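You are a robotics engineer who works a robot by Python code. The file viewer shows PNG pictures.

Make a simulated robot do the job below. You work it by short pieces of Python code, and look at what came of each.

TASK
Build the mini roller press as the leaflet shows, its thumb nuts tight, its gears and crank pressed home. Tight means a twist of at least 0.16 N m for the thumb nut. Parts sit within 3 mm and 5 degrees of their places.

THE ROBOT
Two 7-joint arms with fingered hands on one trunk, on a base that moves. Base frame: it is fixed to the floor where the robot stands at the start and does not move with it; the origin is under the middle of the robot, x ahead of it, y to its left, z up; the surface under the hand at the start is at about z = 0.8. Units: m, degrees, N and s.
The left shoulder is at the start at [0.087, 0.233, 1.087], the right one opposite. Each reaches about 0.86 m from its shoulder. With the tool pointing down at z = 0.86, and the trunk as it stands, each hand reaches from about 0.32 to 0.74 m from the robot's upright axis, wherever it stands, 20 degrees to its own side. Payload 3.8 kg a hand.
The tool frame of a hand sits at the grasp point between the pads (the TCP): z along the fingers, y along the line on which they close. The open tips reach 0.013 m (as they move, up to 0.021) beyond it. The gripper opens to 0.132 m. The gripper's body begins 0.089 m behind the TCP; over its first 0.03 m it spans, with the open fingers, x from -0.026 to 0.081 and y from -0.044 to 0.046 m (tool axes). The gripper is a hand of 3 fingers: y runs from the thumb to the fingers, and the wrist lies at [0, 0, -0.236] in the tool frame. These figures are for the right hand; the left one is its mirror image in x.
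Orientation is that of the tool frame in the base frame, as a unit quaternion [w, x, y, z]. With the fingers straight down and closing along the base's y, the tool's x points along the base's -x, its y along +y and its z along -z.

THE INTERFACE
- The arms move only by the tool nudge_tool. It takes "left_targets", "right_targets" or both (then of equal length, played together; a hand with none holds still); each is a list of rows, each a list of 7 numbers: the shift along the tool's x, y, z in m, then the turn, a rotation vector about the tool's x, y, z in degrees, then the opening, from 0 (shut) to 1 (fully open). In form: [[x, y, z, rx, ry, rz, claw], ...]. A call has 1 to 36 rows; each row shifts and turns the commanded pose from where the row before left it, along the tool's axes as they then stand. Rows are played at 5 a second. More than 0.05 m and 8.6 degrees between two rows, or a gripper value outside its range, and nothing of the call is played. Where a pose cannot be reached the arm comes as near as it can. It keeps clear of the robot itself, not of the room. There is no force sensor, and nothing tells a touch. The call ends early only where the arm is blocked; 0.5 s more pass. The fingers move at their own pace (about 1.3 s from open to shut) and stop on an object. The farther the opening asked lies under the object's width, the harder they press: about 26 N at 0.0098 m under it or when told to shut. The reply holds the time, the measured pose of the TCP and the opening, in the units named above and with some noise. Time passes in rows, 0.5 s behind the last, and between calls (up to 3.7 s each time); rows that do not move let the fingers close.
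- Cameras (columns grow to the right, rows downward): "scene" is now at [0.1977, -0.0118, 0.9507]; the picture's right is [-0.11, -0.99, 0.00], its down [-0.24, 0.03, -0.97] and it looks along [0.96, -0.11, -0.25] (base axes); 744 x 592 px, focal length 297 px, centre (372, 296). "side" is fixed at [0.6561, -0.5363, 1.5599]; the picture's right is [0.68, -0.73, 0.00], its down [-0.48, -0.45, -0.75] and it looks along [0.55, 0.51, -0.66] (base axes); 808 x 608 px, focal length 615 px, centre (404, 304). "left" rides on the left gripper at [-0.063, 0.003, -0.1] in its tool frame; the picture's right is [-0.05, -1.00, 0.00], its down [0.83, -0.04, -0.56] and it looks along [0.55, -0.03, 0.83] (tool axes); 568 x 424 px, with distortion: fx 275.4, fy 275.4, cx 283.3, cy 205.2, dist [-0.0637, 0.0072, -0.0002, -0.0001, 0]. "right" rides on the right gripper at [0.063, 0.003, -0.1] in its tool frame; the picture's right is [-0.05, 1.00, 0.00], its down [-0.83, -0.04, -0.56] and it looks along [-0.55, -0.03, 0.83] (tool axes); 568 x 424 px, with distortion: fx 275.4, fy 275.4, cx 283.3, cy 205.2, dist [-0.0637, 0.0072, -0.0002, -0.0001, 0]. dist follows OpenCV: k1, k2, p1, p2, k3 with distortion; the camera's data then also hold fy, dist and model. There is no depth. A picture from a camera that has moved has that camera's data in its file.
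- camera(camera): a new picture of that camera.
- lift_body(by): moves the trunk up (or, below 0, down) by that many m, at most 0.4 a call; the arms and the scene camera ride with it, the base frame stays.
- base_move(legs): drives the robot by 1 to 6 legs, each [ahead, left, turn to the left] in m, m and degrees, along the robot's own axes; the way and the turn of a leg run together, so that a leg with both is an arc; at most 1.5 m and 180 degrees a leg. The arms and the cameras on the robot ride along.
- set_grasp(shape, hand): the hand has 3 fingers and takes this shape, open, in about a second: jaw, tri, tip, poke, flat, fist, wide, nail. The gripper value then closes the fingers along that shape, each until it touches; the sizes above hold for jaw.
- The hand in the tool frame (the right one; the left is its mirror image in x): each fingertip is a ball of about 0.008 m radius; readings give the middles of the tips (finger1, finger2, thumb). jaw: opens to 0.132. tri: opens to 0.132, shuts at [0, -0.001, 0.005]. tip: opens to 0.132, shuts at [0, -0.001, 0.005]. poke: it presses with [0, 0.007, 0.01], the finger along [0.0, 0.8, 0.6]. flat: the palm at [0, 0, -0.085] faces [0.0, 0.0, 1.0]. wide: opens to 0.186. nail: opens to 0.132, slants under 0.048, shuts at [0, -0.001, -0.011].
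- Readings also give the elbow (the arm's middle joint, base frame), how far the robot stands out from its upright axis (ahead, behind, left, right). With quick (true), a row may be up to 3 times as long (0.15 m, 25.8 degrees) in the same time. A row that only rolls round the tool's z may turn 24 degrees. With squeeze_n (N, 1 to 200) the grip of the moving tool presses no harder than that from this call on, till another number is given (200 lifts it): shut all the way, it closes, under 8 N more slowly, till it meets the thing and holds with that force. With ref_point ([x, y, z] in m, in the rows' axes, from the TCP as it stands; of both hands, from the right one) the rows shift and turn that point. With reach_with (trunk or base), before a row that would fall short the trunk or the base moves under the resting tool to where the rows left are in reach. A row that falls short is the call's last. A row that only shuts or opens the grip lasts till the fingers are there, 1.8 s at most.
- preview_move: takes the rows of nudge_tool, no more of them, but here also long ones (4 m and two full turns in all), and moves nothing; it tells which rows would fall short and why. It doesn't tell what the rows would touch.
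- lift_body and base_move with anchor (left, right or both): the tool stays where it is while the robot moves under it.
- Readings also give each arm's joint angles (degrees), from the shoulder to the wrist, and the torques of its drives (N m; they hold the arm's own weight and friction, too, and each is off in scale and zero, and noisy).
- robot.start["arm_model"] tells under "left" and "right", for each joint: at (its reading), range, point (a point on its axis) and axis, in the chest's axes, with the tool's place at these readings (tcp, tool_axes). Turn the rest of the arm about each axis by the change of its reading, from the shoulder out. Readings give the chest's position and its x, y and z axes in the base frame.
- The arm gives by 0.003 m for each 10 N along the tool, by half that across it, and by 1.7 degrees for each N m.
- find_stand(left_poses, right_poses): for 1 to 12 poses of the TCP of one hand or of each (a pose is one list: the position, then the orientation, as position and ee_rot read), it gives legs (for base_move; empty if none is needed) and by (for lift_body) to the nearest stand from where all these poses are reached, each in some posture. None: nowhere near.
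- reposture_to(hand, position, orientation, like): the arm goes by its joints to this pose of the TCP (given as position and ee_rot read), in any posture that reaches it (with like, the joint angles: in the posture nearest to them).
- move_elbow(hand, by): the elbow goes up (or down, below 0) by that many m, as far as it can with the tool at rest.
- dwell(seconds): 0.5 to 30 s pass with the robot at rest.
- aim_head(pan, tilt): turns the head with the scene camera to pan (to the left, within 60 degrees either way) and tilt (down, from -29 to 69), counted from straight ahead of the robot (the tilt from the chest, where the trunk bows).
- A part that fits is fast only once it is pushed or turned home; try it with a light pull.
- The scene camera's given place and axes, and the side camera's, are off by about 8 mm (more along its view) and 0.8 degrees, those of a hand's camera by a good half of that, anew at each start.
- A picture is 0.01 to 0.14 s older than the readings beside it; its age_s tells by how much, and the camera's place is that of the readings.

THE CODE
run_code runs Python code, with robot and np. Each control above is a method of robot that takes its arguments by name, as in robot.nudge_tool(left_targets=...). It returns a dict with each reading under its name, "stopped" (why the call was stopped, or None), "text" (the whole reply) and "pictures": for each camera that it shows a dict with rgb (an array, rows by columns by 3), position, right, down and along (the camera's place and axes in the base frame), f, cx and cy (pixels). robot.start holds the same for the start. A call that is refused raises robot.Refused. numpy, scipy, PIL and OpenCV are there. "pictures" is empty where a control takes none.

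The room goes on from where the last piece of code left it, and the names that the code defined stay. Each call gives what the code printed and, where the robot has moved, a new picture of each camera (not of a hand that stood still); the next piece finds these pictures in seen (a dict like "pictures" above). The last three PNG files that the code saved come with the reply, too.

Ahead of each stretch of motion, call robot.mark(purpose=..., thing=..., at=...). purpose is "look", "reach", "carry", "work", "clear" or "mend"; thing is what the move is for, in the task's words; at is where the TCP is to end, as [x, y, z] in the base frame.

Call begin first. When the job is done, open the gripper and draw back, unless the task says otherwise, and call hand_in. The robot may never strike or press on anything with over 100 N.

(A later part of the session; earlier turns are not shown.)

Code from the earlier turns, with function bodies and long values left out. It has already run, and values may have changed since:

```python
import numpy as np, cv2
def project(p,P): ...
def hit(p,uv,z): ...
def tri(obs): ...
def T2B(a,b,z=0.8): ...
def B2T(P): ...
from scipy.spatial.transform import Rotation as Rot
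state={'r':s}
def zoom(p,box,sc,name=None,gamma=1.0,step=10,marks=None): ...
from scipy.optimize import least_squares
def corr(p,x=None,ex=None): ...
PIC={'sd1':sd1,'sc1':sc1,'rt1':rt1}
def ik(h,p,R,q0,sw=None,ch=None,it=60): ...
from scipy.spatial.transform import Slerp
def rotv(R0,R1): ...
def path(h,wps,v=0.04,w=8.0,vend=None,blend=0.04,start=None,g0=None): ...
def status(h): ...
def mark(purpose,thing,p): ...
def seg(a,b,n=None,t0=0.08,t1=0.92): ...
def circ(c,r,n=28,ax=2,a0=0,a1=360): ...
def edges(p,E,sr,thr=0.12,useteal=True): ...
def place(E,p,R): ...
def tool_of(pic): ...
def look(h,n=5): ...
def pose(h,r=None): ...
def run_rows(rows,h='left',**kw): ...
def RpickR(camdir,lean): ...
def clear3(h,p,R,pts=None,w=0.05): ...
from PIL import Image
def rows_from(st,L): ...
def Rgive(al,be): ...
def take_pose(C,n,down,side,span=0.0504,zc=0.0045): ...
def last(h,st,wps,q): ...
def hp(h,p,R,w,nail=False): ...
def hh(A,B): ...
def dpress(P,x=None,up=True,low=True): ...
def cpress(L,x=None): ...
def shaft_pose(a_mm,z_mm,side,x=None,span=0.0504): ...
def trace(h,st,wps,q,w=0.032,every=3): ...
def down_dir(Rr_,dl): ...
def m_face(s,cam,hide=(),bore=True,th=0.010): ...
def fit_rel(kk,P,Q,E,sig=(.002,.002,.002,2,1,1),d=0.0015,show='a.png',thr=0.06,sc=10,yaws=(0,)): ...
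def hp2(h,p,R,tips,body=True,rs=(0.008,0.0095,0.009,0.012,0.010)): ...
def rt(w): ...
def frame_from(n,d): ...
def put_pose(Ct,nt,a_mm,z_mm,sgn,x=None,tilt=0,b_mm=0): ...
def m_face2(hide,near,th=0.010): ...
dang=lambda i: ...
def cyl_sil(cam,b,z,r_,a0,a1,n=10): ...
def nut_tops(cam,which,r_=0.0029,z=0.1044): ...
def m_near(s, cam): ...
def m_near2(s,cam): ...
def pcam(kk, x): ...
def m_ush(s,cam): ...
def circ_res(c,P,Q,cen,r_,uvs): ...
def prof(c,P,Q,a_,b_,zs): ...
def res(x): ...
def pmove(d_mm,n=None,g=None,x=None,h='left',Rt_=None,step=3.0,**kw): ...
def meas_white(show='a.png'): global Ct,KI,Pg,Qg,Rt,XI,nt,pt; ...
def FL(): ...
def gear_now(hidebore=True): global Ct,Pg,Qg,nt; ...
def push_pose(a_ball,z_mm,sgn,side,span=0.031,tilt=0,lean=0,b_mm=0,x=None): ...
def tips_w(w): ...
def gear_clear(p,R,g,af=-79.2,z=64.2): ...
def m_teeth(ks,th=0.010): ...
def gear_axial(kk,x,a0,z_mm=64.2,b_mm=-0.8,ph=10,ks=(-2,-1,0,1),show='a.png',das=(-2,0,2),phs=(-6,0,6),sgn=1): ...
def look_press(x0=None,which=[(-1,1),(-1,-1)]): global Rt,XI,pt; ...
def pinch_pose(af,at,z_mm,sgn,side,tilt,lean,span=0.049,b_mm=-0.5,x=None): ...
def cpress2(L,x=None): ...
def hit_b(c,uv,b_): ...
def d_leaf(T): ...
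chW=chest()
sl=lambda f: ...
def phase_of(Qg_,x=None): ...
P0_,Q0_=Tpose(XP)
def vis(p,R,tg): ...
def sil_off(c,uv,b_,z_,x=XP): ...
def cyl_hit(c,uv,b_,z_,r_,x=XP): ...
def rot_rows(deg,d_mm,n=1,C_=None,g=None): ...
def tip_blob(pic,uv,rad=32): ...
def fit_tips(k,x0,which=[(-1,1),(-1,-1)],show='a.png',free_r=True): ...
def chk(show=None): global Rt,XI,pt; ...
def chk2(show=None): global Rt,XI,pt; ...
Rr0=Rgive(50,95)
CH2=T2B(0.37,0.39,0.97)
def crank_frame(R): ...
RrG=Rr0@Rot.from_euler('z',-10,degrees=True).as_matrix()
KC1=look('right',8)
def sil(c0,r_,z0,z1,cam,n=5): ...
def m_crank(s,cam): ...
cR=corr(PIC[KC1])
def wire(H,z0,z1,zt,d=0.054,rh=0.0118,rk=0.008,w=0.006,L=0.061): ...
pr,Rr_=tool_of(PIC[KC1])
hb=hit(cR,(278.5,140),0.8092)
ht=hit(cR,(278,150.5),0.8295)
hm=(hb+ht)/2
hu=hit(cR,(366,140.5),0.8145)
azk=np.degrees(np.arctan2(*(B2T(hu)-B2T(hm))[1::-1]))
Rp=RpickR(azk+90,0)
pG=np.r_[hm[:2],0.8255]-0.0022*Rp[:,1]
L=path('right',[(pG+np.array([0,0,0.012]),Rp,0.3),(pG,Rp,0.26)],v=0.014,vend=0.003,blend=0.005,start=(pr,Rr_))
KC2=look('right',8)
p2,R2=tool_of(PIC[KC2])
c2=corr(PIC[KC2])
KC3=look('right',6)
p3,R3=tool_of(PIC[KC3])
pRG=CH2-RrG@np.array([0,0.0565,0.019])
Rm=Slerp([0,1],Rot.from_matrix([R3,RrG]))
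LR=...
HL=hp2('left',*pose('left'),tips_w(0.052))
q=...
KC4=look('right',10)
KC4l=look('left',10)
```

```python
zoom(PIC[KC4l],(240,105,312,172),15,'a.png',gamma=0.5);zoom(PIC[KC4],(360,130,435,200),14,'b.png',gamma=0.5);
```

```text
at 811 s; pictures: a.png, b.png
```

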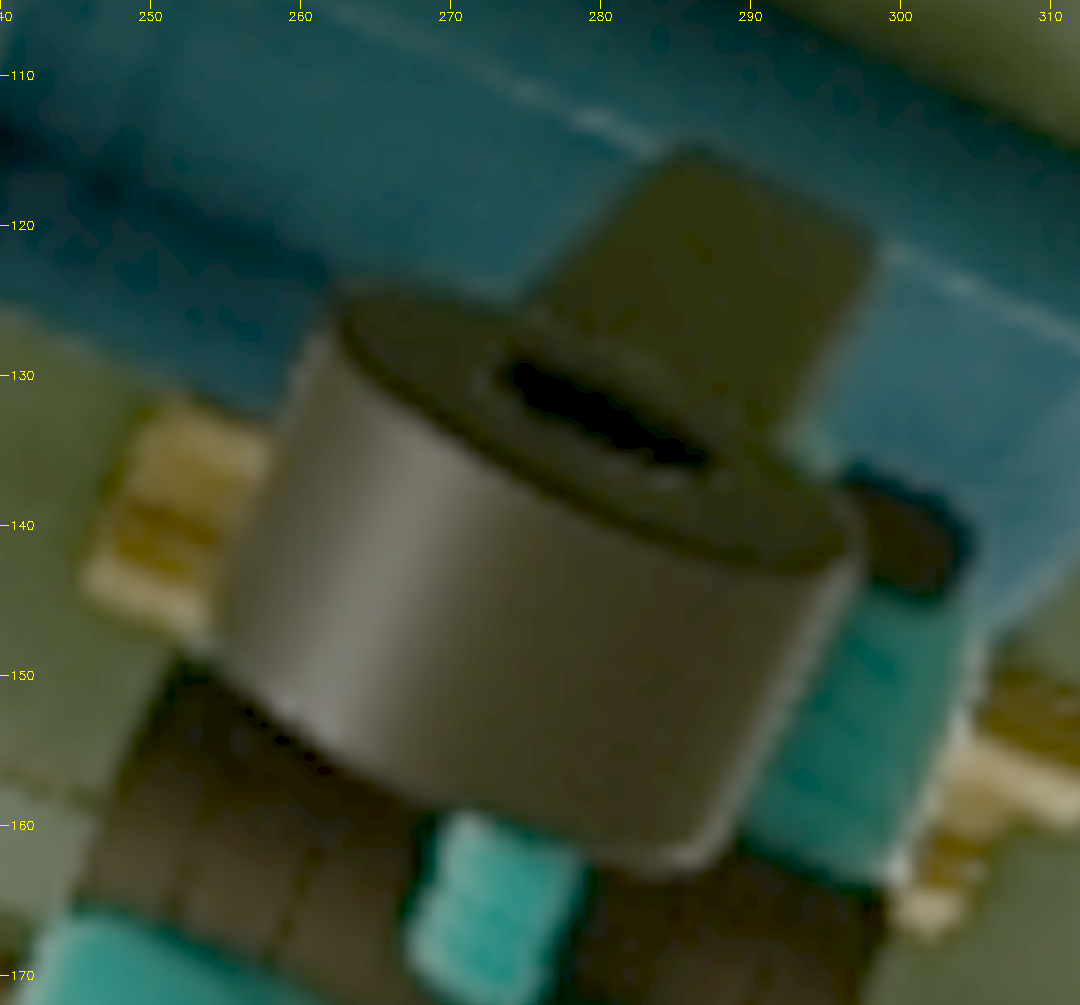

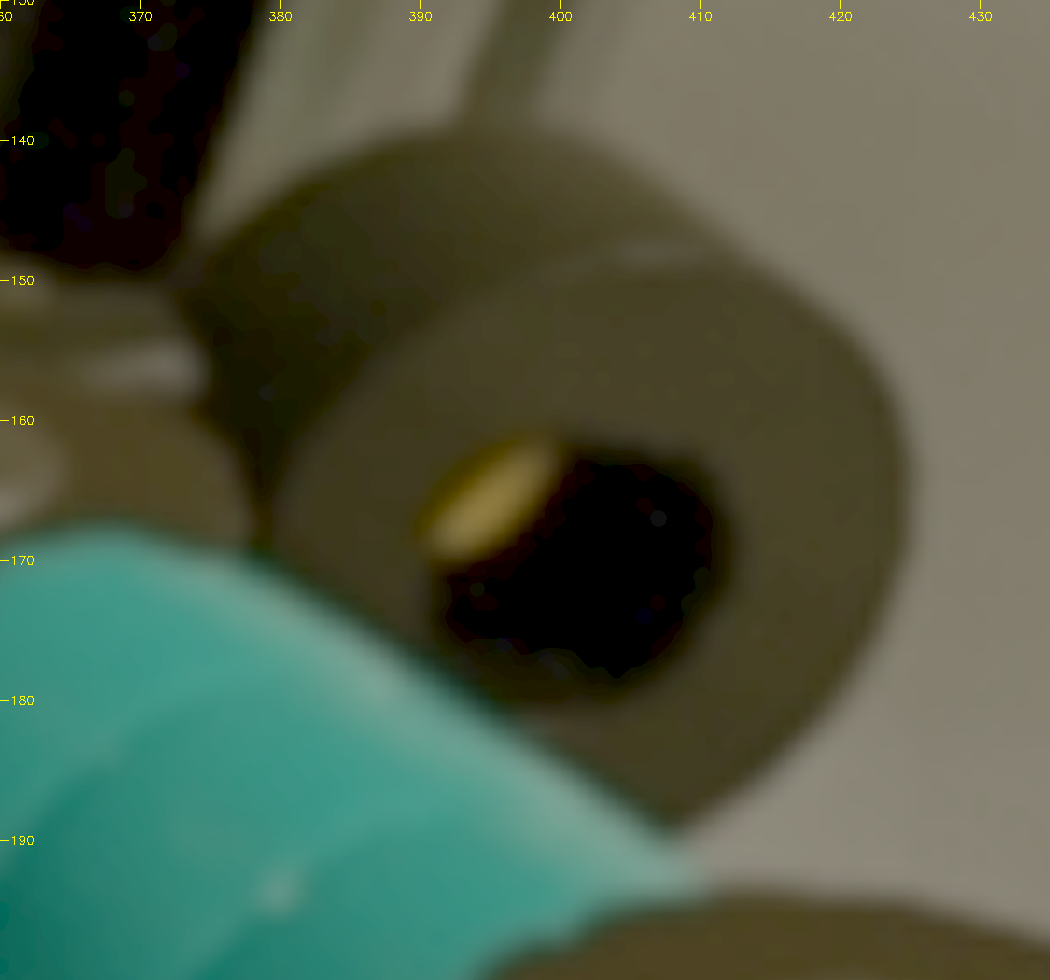

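```python
SK=dict(rh=0.012,H=0.014,rb=0.005,z0=0.002,z1=0.008,w=0.006,L=0.060,d=0.054,rk=0.0075,zt=0.030)
def e_inner(S,cam,arm=True):
    az=np.degrees(np.arctan2(cam[1],cam[0]))
    E=[circ((0,0,0),S['rh'],24,2,45,315),circ((0,0,0),S['rb'],12),sil((0,0),S['rh'],0,S['H'],cam,7),circ((0,0,S['H']),S['rh'],12,2,az-70,az+70)]
    if arm: E+=[seg([0.024,sg*S['w'],S['z0']],[S['L'],sg*S['w'],S['z0']],6) for sg in(1,-1)]+[seg([S['L'],-S['w'],S['z0']],[S['L'],S['w'],S['z0']],6,0.15,0.85)]
    return np.vstack(E)
def e_outer(S,cam):
    az=np.degrees(np.arctan2(cam[1],cam[0])); azk=np.degrees(np.arctan2(cam[1],cam[0]-S['d']))
    return np.vstack([circ((0,0,S['H']),S['rh'],28),circ((0,0,S['H']),S['rb'],14),circ((0,0,0),S['rh'],12,2,az-40,az+70),circ((S['d'],0,S['zt']),S['rk'],16),circ((S['d'],0,S['z1']),S['rk'],5,2,azk-30,azk+30)])
def gfit(views,P,Q,S,free,sp=0.003,sr_=4,srs=(5,3,2,1.5),thr=0.05,show='a.png',off=0.0012):
    keys=list(free); nv=len(views)
    def un(y):
        P1=P+y[:3]*sp; Q1=Q@Rot.from_rotvec(np.radians(y[3:6]*sr_)).as_matrix(); S1=dict(S)
        for i,k in enumerate(keys): S1[k]=S[k]+y[6+i]*free[k]
        offs=[np.zeros(3)]+[y[6+len(keys)+3*j:9+len(keys)+3*j]*off for j in range(nv-1)]
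        return P1,Q1,S1,offs
    def W(y,j):
        P1,Q1,S1,offs=un(y); c,m=views[j]; return place(m(S1,Q1.T@(c['position']-P1)),P1+offs[j],Q1)
    y=np.zeros(6+len(keys)+3*(nv-1))
    for sr in srs:
        M=[edges(views[j][0],W(y,j),sr,thr,useteal=False) for j in range(nv)]
        res=lambda y:np.concatenate([((project(views[j][0],W(y,j)[:,:3])-M[j][0])*M[j][1]).sum(1)*M[j][2]/0.4 for j in range(nv)]+[y])
        so=least_squares(res,y,loss='cauchy',f_scale=max(1.2,sr*0.7)); y=so.x
    P1,Q1,S1,offs=un(y); sd=np.sqrt(np.diag(np.linalg.pinv(so.jac.T@so.jac)))
    print({k:(round(S1[k]*1000,1),round(sd[6+i]*free[k]*1000,1)) for i,k in enumerate(keys)},'sd pos',(sd[:3]*sp*1000).round(2),'rot',(sd[3:6]*sr_).round(1),'offs',[(o*1000).round(1) for o in offs[1:]],'med %.2f'%np.median(np.abs(so.fun[:-len(y)]*0.4)))
    if show:
        ims=[]
        for j in range(nv):
            c=views[j][0]; uv=project(c,W(y,j)[:,:3]); box=(int(uv[:,0].min()-10),int(uv[:,1].min()-10),int(uv[:,0].max()+10),int(uv[:,1].max()+10)); s_=min(12,1400/nv/(box[2]-box[0]),900/(box[3]-box[1]))
            ims.append(zoom(c,box,s_,None,0.5,step=20,marks=uv))
        Hh=max(i.shape[0] for i in ims); Image.fromarray(np.hstack([np.pad(i,((0,Hh-i.shape[0]),(0,0),(0,0))) for i in ims])).save(show)
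    return P1,Q1,S1
cl=corr(PIC[KC4l]); cR=corr(PIC[KC4]); p4,R4=tool_of(PIC[KC4])
Pin=tri([(cl,(279.7,132.8)),(cR,(389,158.5))]); Pout=tri([(cl,(272,151)),(cR,(401.5,170.5))]); print(Pin[1],Pout[1],(R4.T@(Pin[0]-p4)*1000).round(1),(R4.T@(Pout[0]-p4)*1000).round(1))
zc=-R4[:,2]; xc=(p4+R4@np.array([0,0.005,0]))-Pin[0]; xc-=zc*(xc@zc); xc/=np.linalg.norm(xc); Qc=np.c_[xc,np.cross(zc,xc),zc]
fr=dict(rh=0.001,H=0.002,rb=0.0005,z0=0.003,z1=0.003,w=0.001,L=0.003,d=0.003,rk=0.001,zt=0.004)
Pk,Qk,SK1=gfit([(cl,e_inner),(cR,e_outer)],Pin[0],Qc,SK,fr)
print((R4.T@(Pk-p4)*1000).round(1),(R4.T@Qk).round(3))
```

```text
[array([-0.3, -0.4]), array([0.1, 0.5])] [array([0.2, 0.3]), array([-0.1, -0.4])] [ 1.4 58.1 28.7] [ 1.1 60.3 16.5]
{'rh': (np.float64(12.0), np.float64(0.1)), 'H': (np.float64(13.5), np.float64(0.1)), 'rb': (np.float64(5.2), np.float64(0.1)), 'z0': (np.float64(1.3), np.float64(0.8)), 'z1': (np.float64(1.9), np.float64(0.9)), 'w': (np.float64(6.4), np.float64(0.1)), 'L': (np.float64(59.7), np.float64(2.8)), 'd': (np.float64(55.1), np.float64(0.4)), 'rk': (np.float64(8.4), np.float64(0.1)), 'zt': (np.float64(32.9), np.float64(0.8))} sd pos [0.57 0.48 0.45] rot [0.4 0.5 0.3] offs [array([ 0.2, -0.3, -0. ])] med 0.28
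[ 0.8 59.3 28.8] [[-0.017 -1.     0.021]
 [-0.999  0.018  0.04 ]
 [-0.04  -0.021 -0.999]]
at 811 s; pictures: a.png
```

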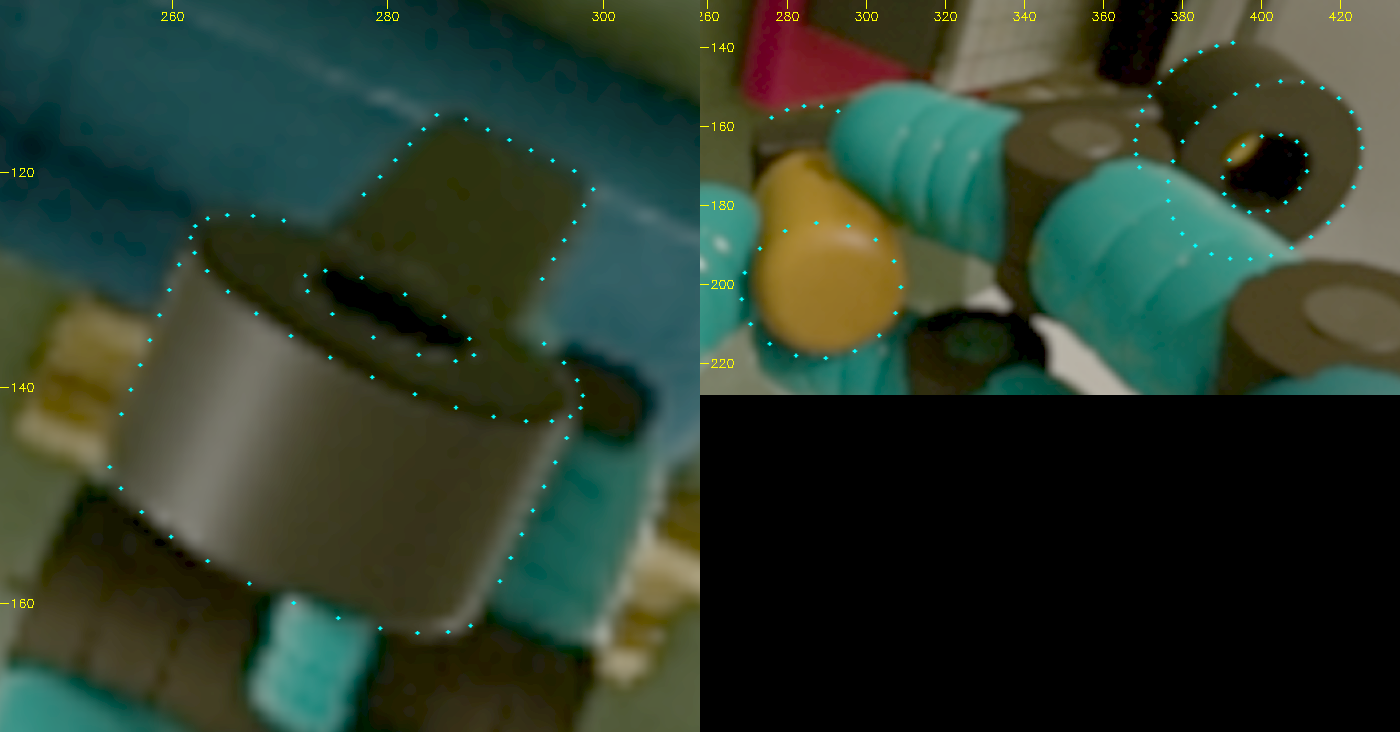

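```python
SK.update(rh=0.012,H=0.0136,rb=0.0052,z0=0.001,z1=0.008,w=0.0064,L=0.061,d=0.055,rk=0.008,zt=0.033)
nK=-Qk[:,2]; CK=Pk+0.008*Qk[:,2]; pl,Rl=tool_of(PIC[KC4l])
pT,RT=take_pose(CK,nK,down_dir(Rr0,0),-1,span=0.0392)
tQ=RT.T@Qk; p5,R5=put_pose(np.zeros(3),-tQ[:,2],-90,64,1,tilt=0); v=Q0_.T@R5@tQ[:,0]; print('hang at tilt0 %.1f'%np.degrees(np.arctan2(v[1],-v[2])),'turn',np.degrees(np.linalg.norm(rotv(Rl,RT))),(Rl.T@(pT-pl)*1000).round(1))
HR=hp2('right',p4,R4,state['r']['right_fingertips'])
L=path('left',[(pT-0.022*RT[:,2],RT,0.31),(pT,RT,0.29)],v=0.014,vend=0.003,blend=0.012,start=(pl,Rl))
for pp,RR,g in L: tp=tips_w(g*0.132); print(round(g,2),hh(hp2('left',pp,RR,tp),HR),[(Qk.T@(pp+RR@np.array(t)-Pk)*1000).round(1).tolist() for t in tp])
mark('reach','crank',pT)
r=run_rows(rows_from((pl,Rl),L)); KC5l=look('left',10); KC5=look('right',8)
pl,Rl=tool_of(PIC[KC5l]); Pk,Qk,_=gfit([(corr(PIC[KC5l]),e_inner)],Pk,Qk,SK,{},sp=0.002,sr_=1.0)
print([(Qk.T@(pl+Rl@np.array(t)-Pk)*1000).round(1).tolist() for t in state['r']['left_fingertips']])
```

```text
hang at tilt0 -11.0 turn 2.413220831267968 [ 6.1  2.7 52.1]
0.38 (0.0575, 'tip', 'knuck') [[-50.6, -23.7, 9.5], [-48.5, -16.1, 32.2], [-39.1, 42.7, -1.2]]
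0.35 (0.0482, 'tip', 'knuck') [[-39.6, -23.9, 10.3], [-37.9, -16.5, 33.1], [-28.6, 38.6, 1.7]]
0.31 (0.0381, 'tip', 'knuck') [[-26.7, -24.2, 11.0], [-25.3, -16.9, 33.8], [-16.4, 33.8, 4.6]]
0.3 (0.0312, 'tip', 'knuck') [[-16.4, -25.6, 11.2], [-15.0, -18.4, 34.0], [-6.4, 31.2, 5.3]]
0.29 (0.0251, 'tip', 'mid') [[-9.0, -26.6, 11.1], [-7.6, -19.3, 33.9], [0.8, 29.4, 5.4]]
0.29 (0.0216, 'tip', 'mid') [[-4.8, -27.1, 11.0], [-3.4, -19.9, 33.8], [5.0, 28.3, 5.5]]
stopped None
left t=813.3 TCP [0.37   0.3909 0.9774] yaw 107.1 tilt 41.8 w 0.038 q [107.2, 38.7, -107.0, 72.4, -21.3, 47.4, 29.3] sw 33 {'leaf': (0.099, 'fore'), 'back': (0.161, 'fing'), 'far': (0.098, 'elbow')}
   tips [[-0.012, 0.0281, 0.0053], [0.0119, 0.0272, 0.0045], [-0.0002, -0.0283, 0.0045]] tq [16.33, 4.77, 6.14, -2.78, 0.46, -0.12, 0.02]
{} sd pos [0.34 0.27 0.18] rot [0.5 0.1 0.1] offs [] med 0.26
[[-7.8, -27.7, 11.4], [-6.9, -19.1, 33.7], [2.2, 28.6, 4.2]]
at 813 s; pictures: scene, left, side, a.png
```

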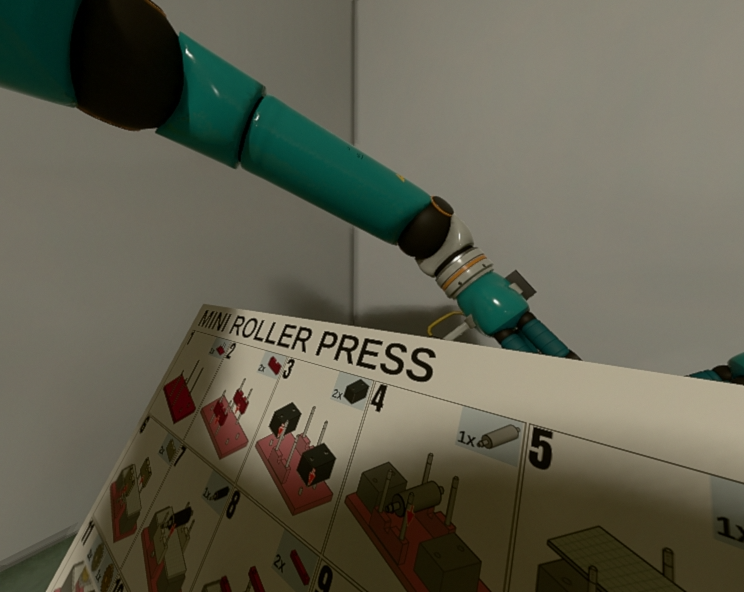

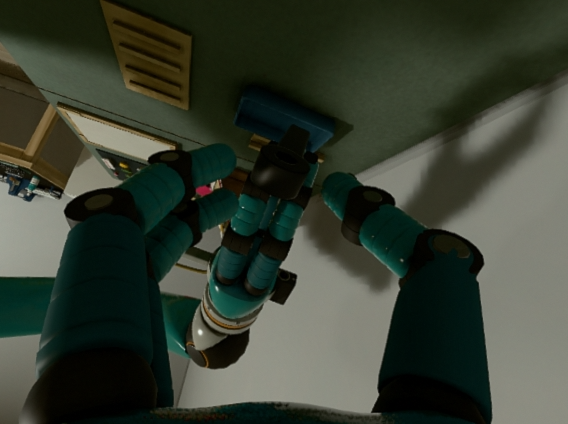

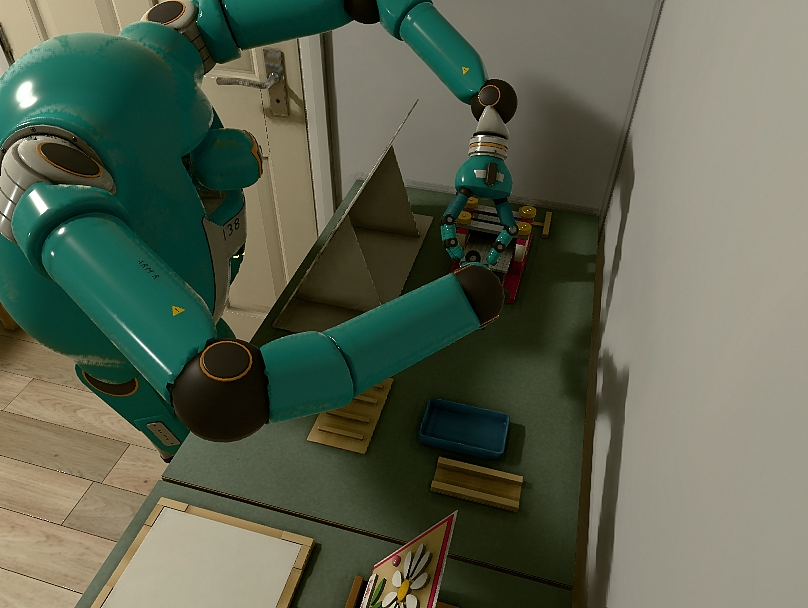

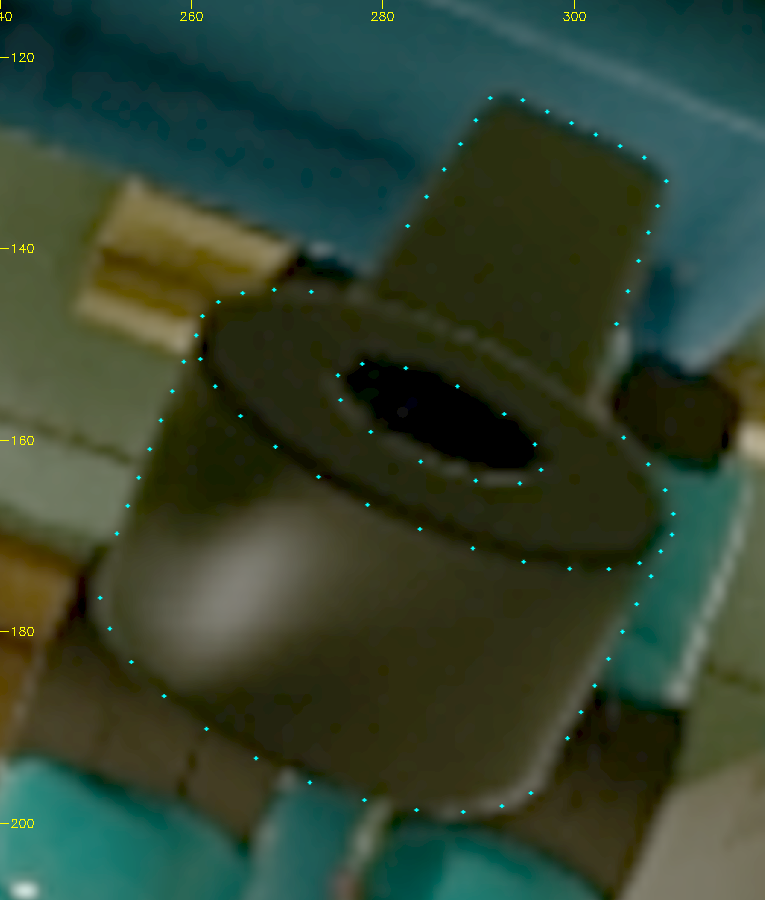

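```python
def e_inner(S,cam,arm=True):
    az=np.degrees(np.arctan2(cam[1],cam[0]))
    E=[circ((0,0,0),S['rh'],32),circ((0,0,0),S['rb'],14),sil((0,0),S['rh'],0,S['H'],cam,9),circ((0,0,S['H']),S['rh'],12,2,az-70,az+70)]
    if arm: E+=[seg([0.024,sg*S['w'],S['z0']],[S['L'],sg*S['w'],S['z0']],6) for sg in(1,-1)]+[seg([S['L'],-S['w'],S['z0']],[S['L'],S['w'],S['z0']],6,0.15,0.85)]
    return np.vstack(E)
def e_outer2(S,cam):
    az=np.degrees(np.arctan2(cam[1],cam[0]))
    return np.vstack([circ((0,0,S['H']),S['rh'],20,2,100,300),circ((0,0,S['H']),S['rb'],14),circ((S['d'],0,S['zt']),S['rk'],9,2,30,150)])
SK['z0']=0.003
Pk,Qk,SK2=gfit([(corr(PIC[KC5l]),e_inner),(corr(PIC[KC4l]),e_inner),(corr(PIC[KC4]),e_outer2)],Pk,Qk,SK,dict(rh=0.0005,H=0.001,rb=0.0005,z0=0.002,w=0.001,L=0.002,zt=0.003),sp=0.002,sr_=2.0,srs=(3,2,1.5,1.2),off=0.0006)
print([(Qk.T@(pl+Rl@np.array(t)-Pk)*1000).round(1).tolist() for t in state['r']['left_fingertips']])
zoom(PIC[KC5],(330,80,500,260),6,'b.png',gamma=0.6,marks=project(corr(PIC[KC5]),np.array([pl+Rl@np.array(t) for t in state['r']['left_fingertips']]+[Pk+0.008*Qk[:,2]])));
```

```text
{'rh': (np.float64(11.9), np.float64(0.1)), 'H': (np.float64(13.4), np.float64(0.1)), 'rb': (np.float64(5.4), np.float64(0.1)), 'z0': (np.float64(1.8), np.float64(0.6)), 'w': (np.float64(6.4), np.float64(0.1)), 'L': (np.float64(59.3), np.float64(2.1)), 'zt': (np.float64(34.5), np.float64(0.5))} sd pos [0.74 0.65 0.47] rot [0.3 0.3 0.1] offs [array([1.8, 0.2, 1.3]), array([4.2, 0.5, 0.9])] med 0.17
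[[-6.3, -27.8, 12.0], [-5.8, -19.2, 34.3], [3.8, 28.6, 5.1]]
at 813 s; pictures: a.png, b.png
```

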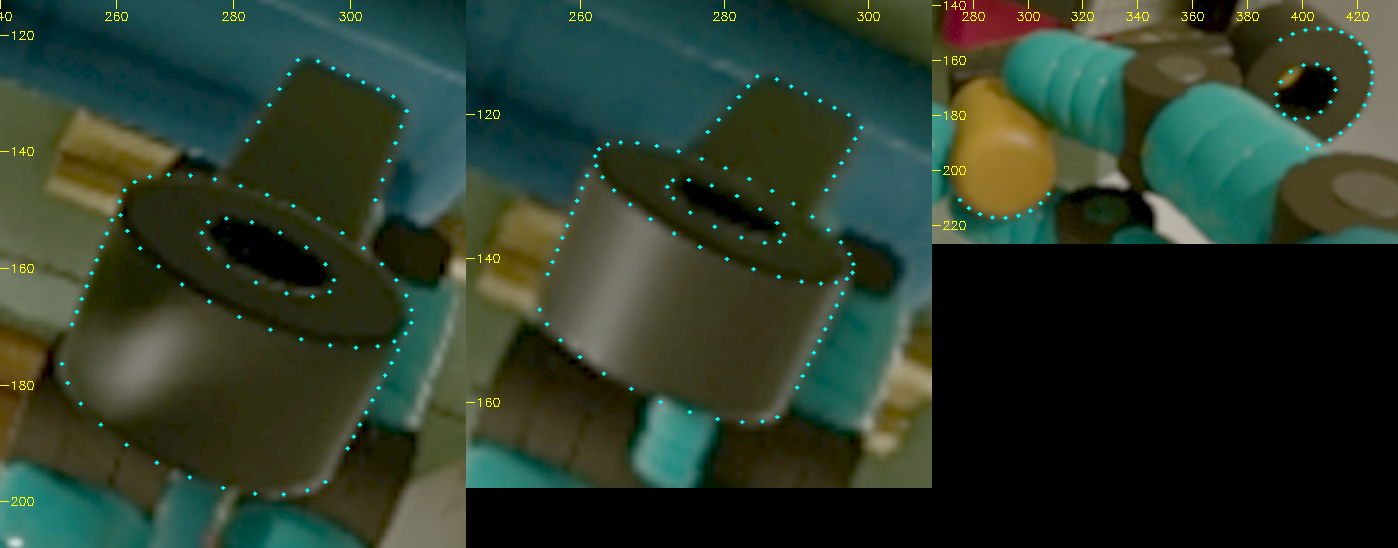

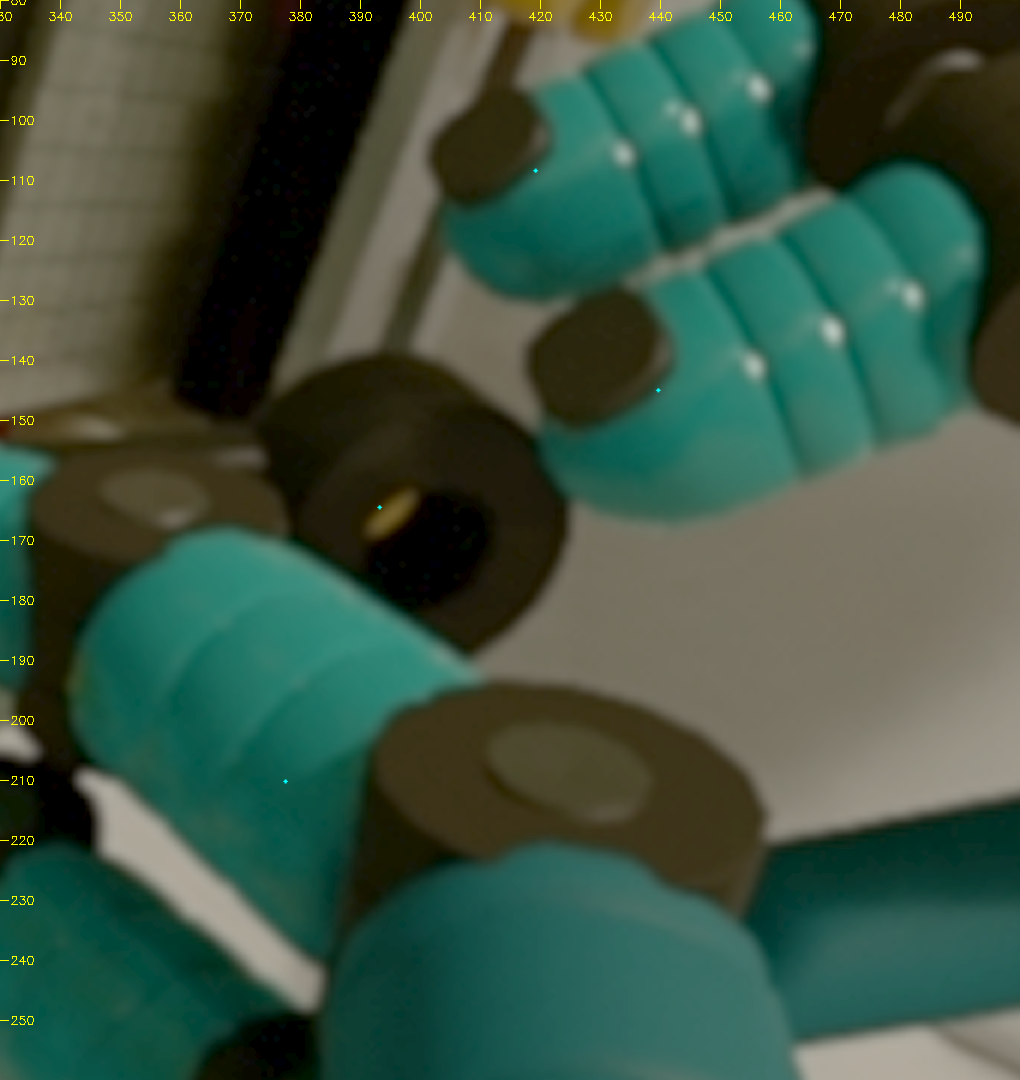

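```python
d=Rl.T@(Qk@np.array([0.0007,-0.0003,-0.0007]))
print(hh(hp2('left',pl,Rl,[[-0.012,0.018,0.005],[0.012,0.010,0.004],[0,-0.019,0.004]]),HR))
r=run_rows([list(map(float,d))+[0,0,0,0.25],[0,0,0,0,0,0,0.06]],squeeze_n=18)
KC6l=look('left',10); KC6=look('right',8); status('right')
pl,Rl=tool_of(PIC[KC6l]); SK.update(rh=0.0119,H=0.0134,rb=0.0053,z0=0.002,L=0.060)
Pk,Qk,_=gfit([(corr(PIC[KC6l]),e_inner)],Pk,Qk,SK,{},sp=0.002,sr_=1.5)
print([(Qk.T@(pl+Rl@np.array(t)-Pk)*1000).round(1).tolist() for t in state['r']['left_fingertips']])
zoom(PIC[KC6],(250,80,500,260),5,'b.png',gamma=0.6);
```

```text
(0.0215, 'tip', 'mid')
stopped None
left t=815.1 TCP [0.3697 0.3907 0.9769] yaw 107.2 tilt 41.8 w 0.0168 q [107.0, 38.6, -106.9, 72.3, -21.3, 47.4, 29.2] sw 32 {'leaf': (0.098, 'fore'), 'back': (0.164, 'fing'), 'far': (0.098, 'elbow')}
   tips [[-0.0124, 0.0191, 0.0052], [0.0122, 0.0046, 0.0014], [-0.0004, -0.0131, 0.0018]] tq [16.16, 4.49, 6.26, -2.98, 0.5, -0.04, -0.01]
right t=815.1 TCP [0.3849 0.3413 0.9398] yaw 20.7 tilt 50.3 w 0.0041 q [66.3, 59.6, -60.7, 89.6, 119.0, -48.5, -65.7] sw -3 {'leaf': (0.149, 'cam'), 'back': (0.142, 'fore'), 'far': (0.484, 'fing')}
   tips [[0.0119, 0.0142, 0.0053], [-0.0129, 0.0045, 0.004], [-0.0001, -0.009, 0.0038]] tq [14.07, 5.79, 7.87, 0.76, 0.45, 0.67, 0.07]
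{} sd pos [0.35 0.29 0.19] rot [0.5 0.2 0.2] offs [] med 0.34
[[-2.5, -17.1, 7.6], [-1.2, 4.0, 27.1], [2.5, 16.9, 10.1]]
at 815 s; pictures: scene, left, side, a.png, b.png
```

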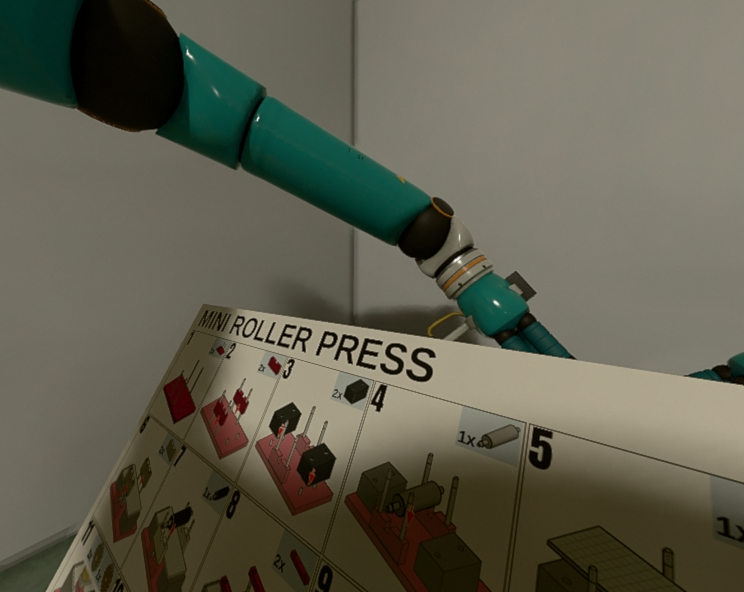

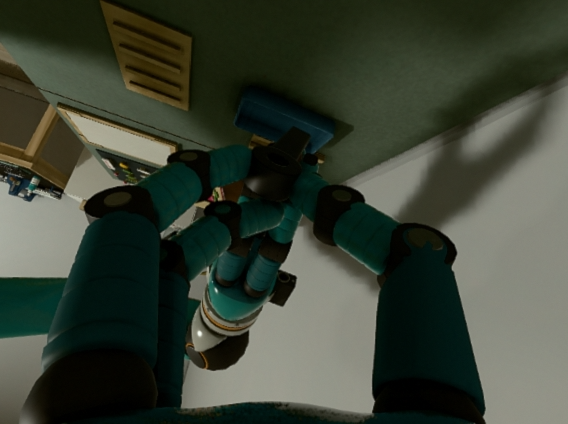

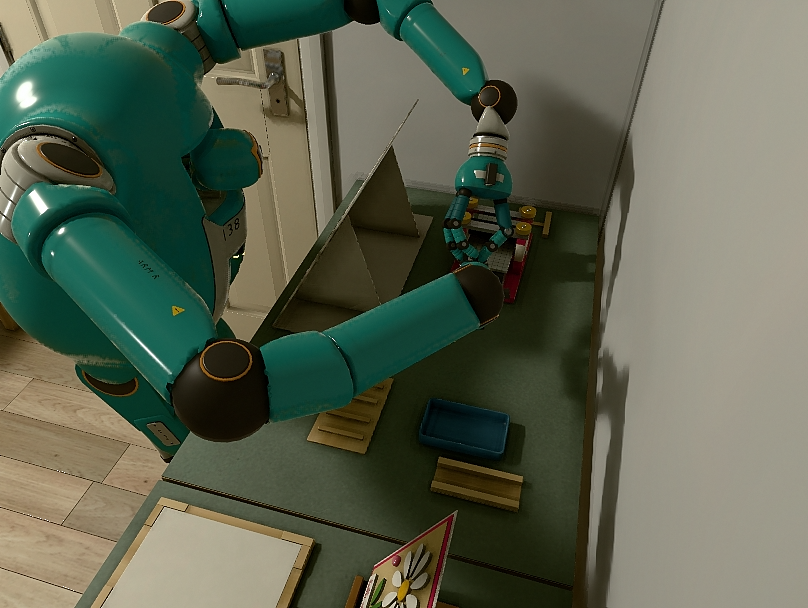

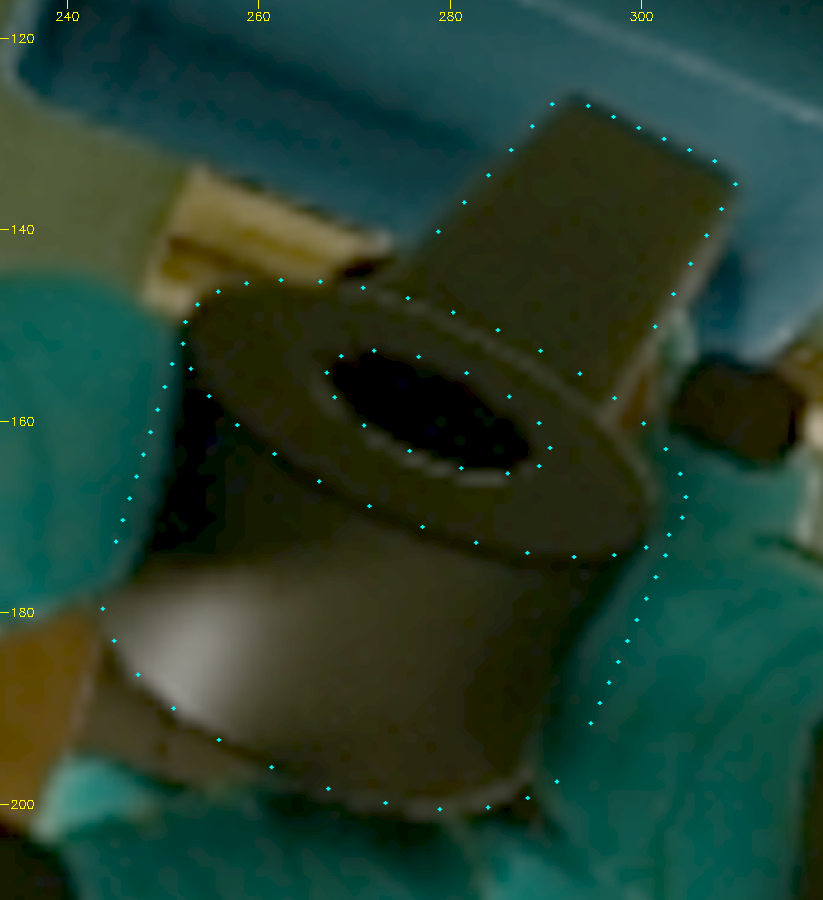

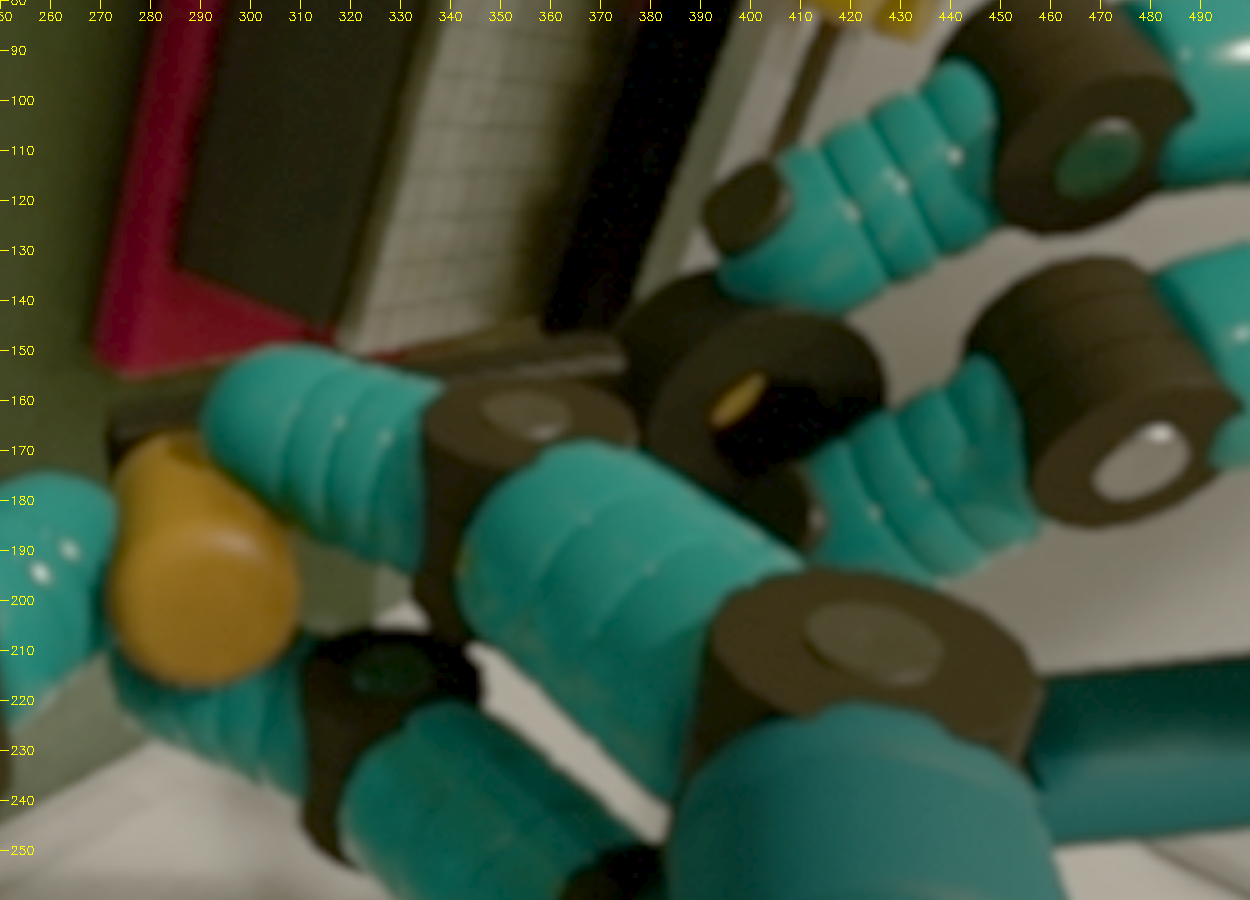

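```python
p6,R6=tool_of(PIC[KC6]); HL=hp2('left',pl,Rl,state['r']['left_fingertips'])
for g in(0.2,0.25): print(g,hh(HL,hp2('right',p6,R6,tips_w(g*0.132))))
mark('clear','crank',p6-0.05*R6[:,2])
rows=[[0,0,0,0,0,0,0.22],[0,0.001,-0.005,0,0,0,0.23],[0,0,-0.010,0,0,0,0.23],[0,0,-0.014,0,0,0,0.23],[0,0,-0.012,0,0,0,0.23],[0,0,-0.006,0,0,0,0.23]]
r=run_rows(rows,h='right'); status('left')
KC7l=look('left',10); KC7=look('right',10)
zoom(PIC[KC7l],(230,105,330,215),9,'a.png',gamma=0.5); zoom(PIC[KC7],(220,60,450,220),5,'b.png',gamma=0.55);
```

```text
0.2 (0.0184, 'tip', 'dist')
0.25 (0.0157, 'tip', 'dist')
stopped None
right t=817.6 TCP [0.3881 0.306  0.9698] yaw 20.4 tilt 50.2 w 0.0324 q [66.6, 65.5, -58.5, 91.5, 123.3, -52.1, -67.4] sw -2 {'leaf': (0.16, 'cam'), 'back': (0.138, 'fore'), 'far': (0.51, 'fing')}
   tips [[0.0117, 0.0241, 0.0048], [-0.0123, 0.0239, 0.0049], [-0.0003, -0.0244, 0.0032]] tq [13.71, 5.25, 8.01, 0.32, 0.38, 0.56, 0.09]
left t=817.6 TCP [0.3693 0.3907 0.9768] yaw 107.0 tilt 41.9 w 0.0135 q [107.1, 38.7, -107.0, 72.6, -21.3, 47.2, 29.3] sw 32 {'leaf': (0.098, 'fore'), 'back': (0.165, 'fing'), 'far': (0.098, 'elbow')}
   tips [[-0.0119, 0.0202, 0.0061], [0.0122, 0.0046, 0.0014], [0.0003, -0.0132, 0.0026]] tq [16.25, 4.29, 6.17, -2.89, 0.44, -0.22, 0.02]
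at 818 s; pictures: scene, right, left, side, a.png, b.png
```

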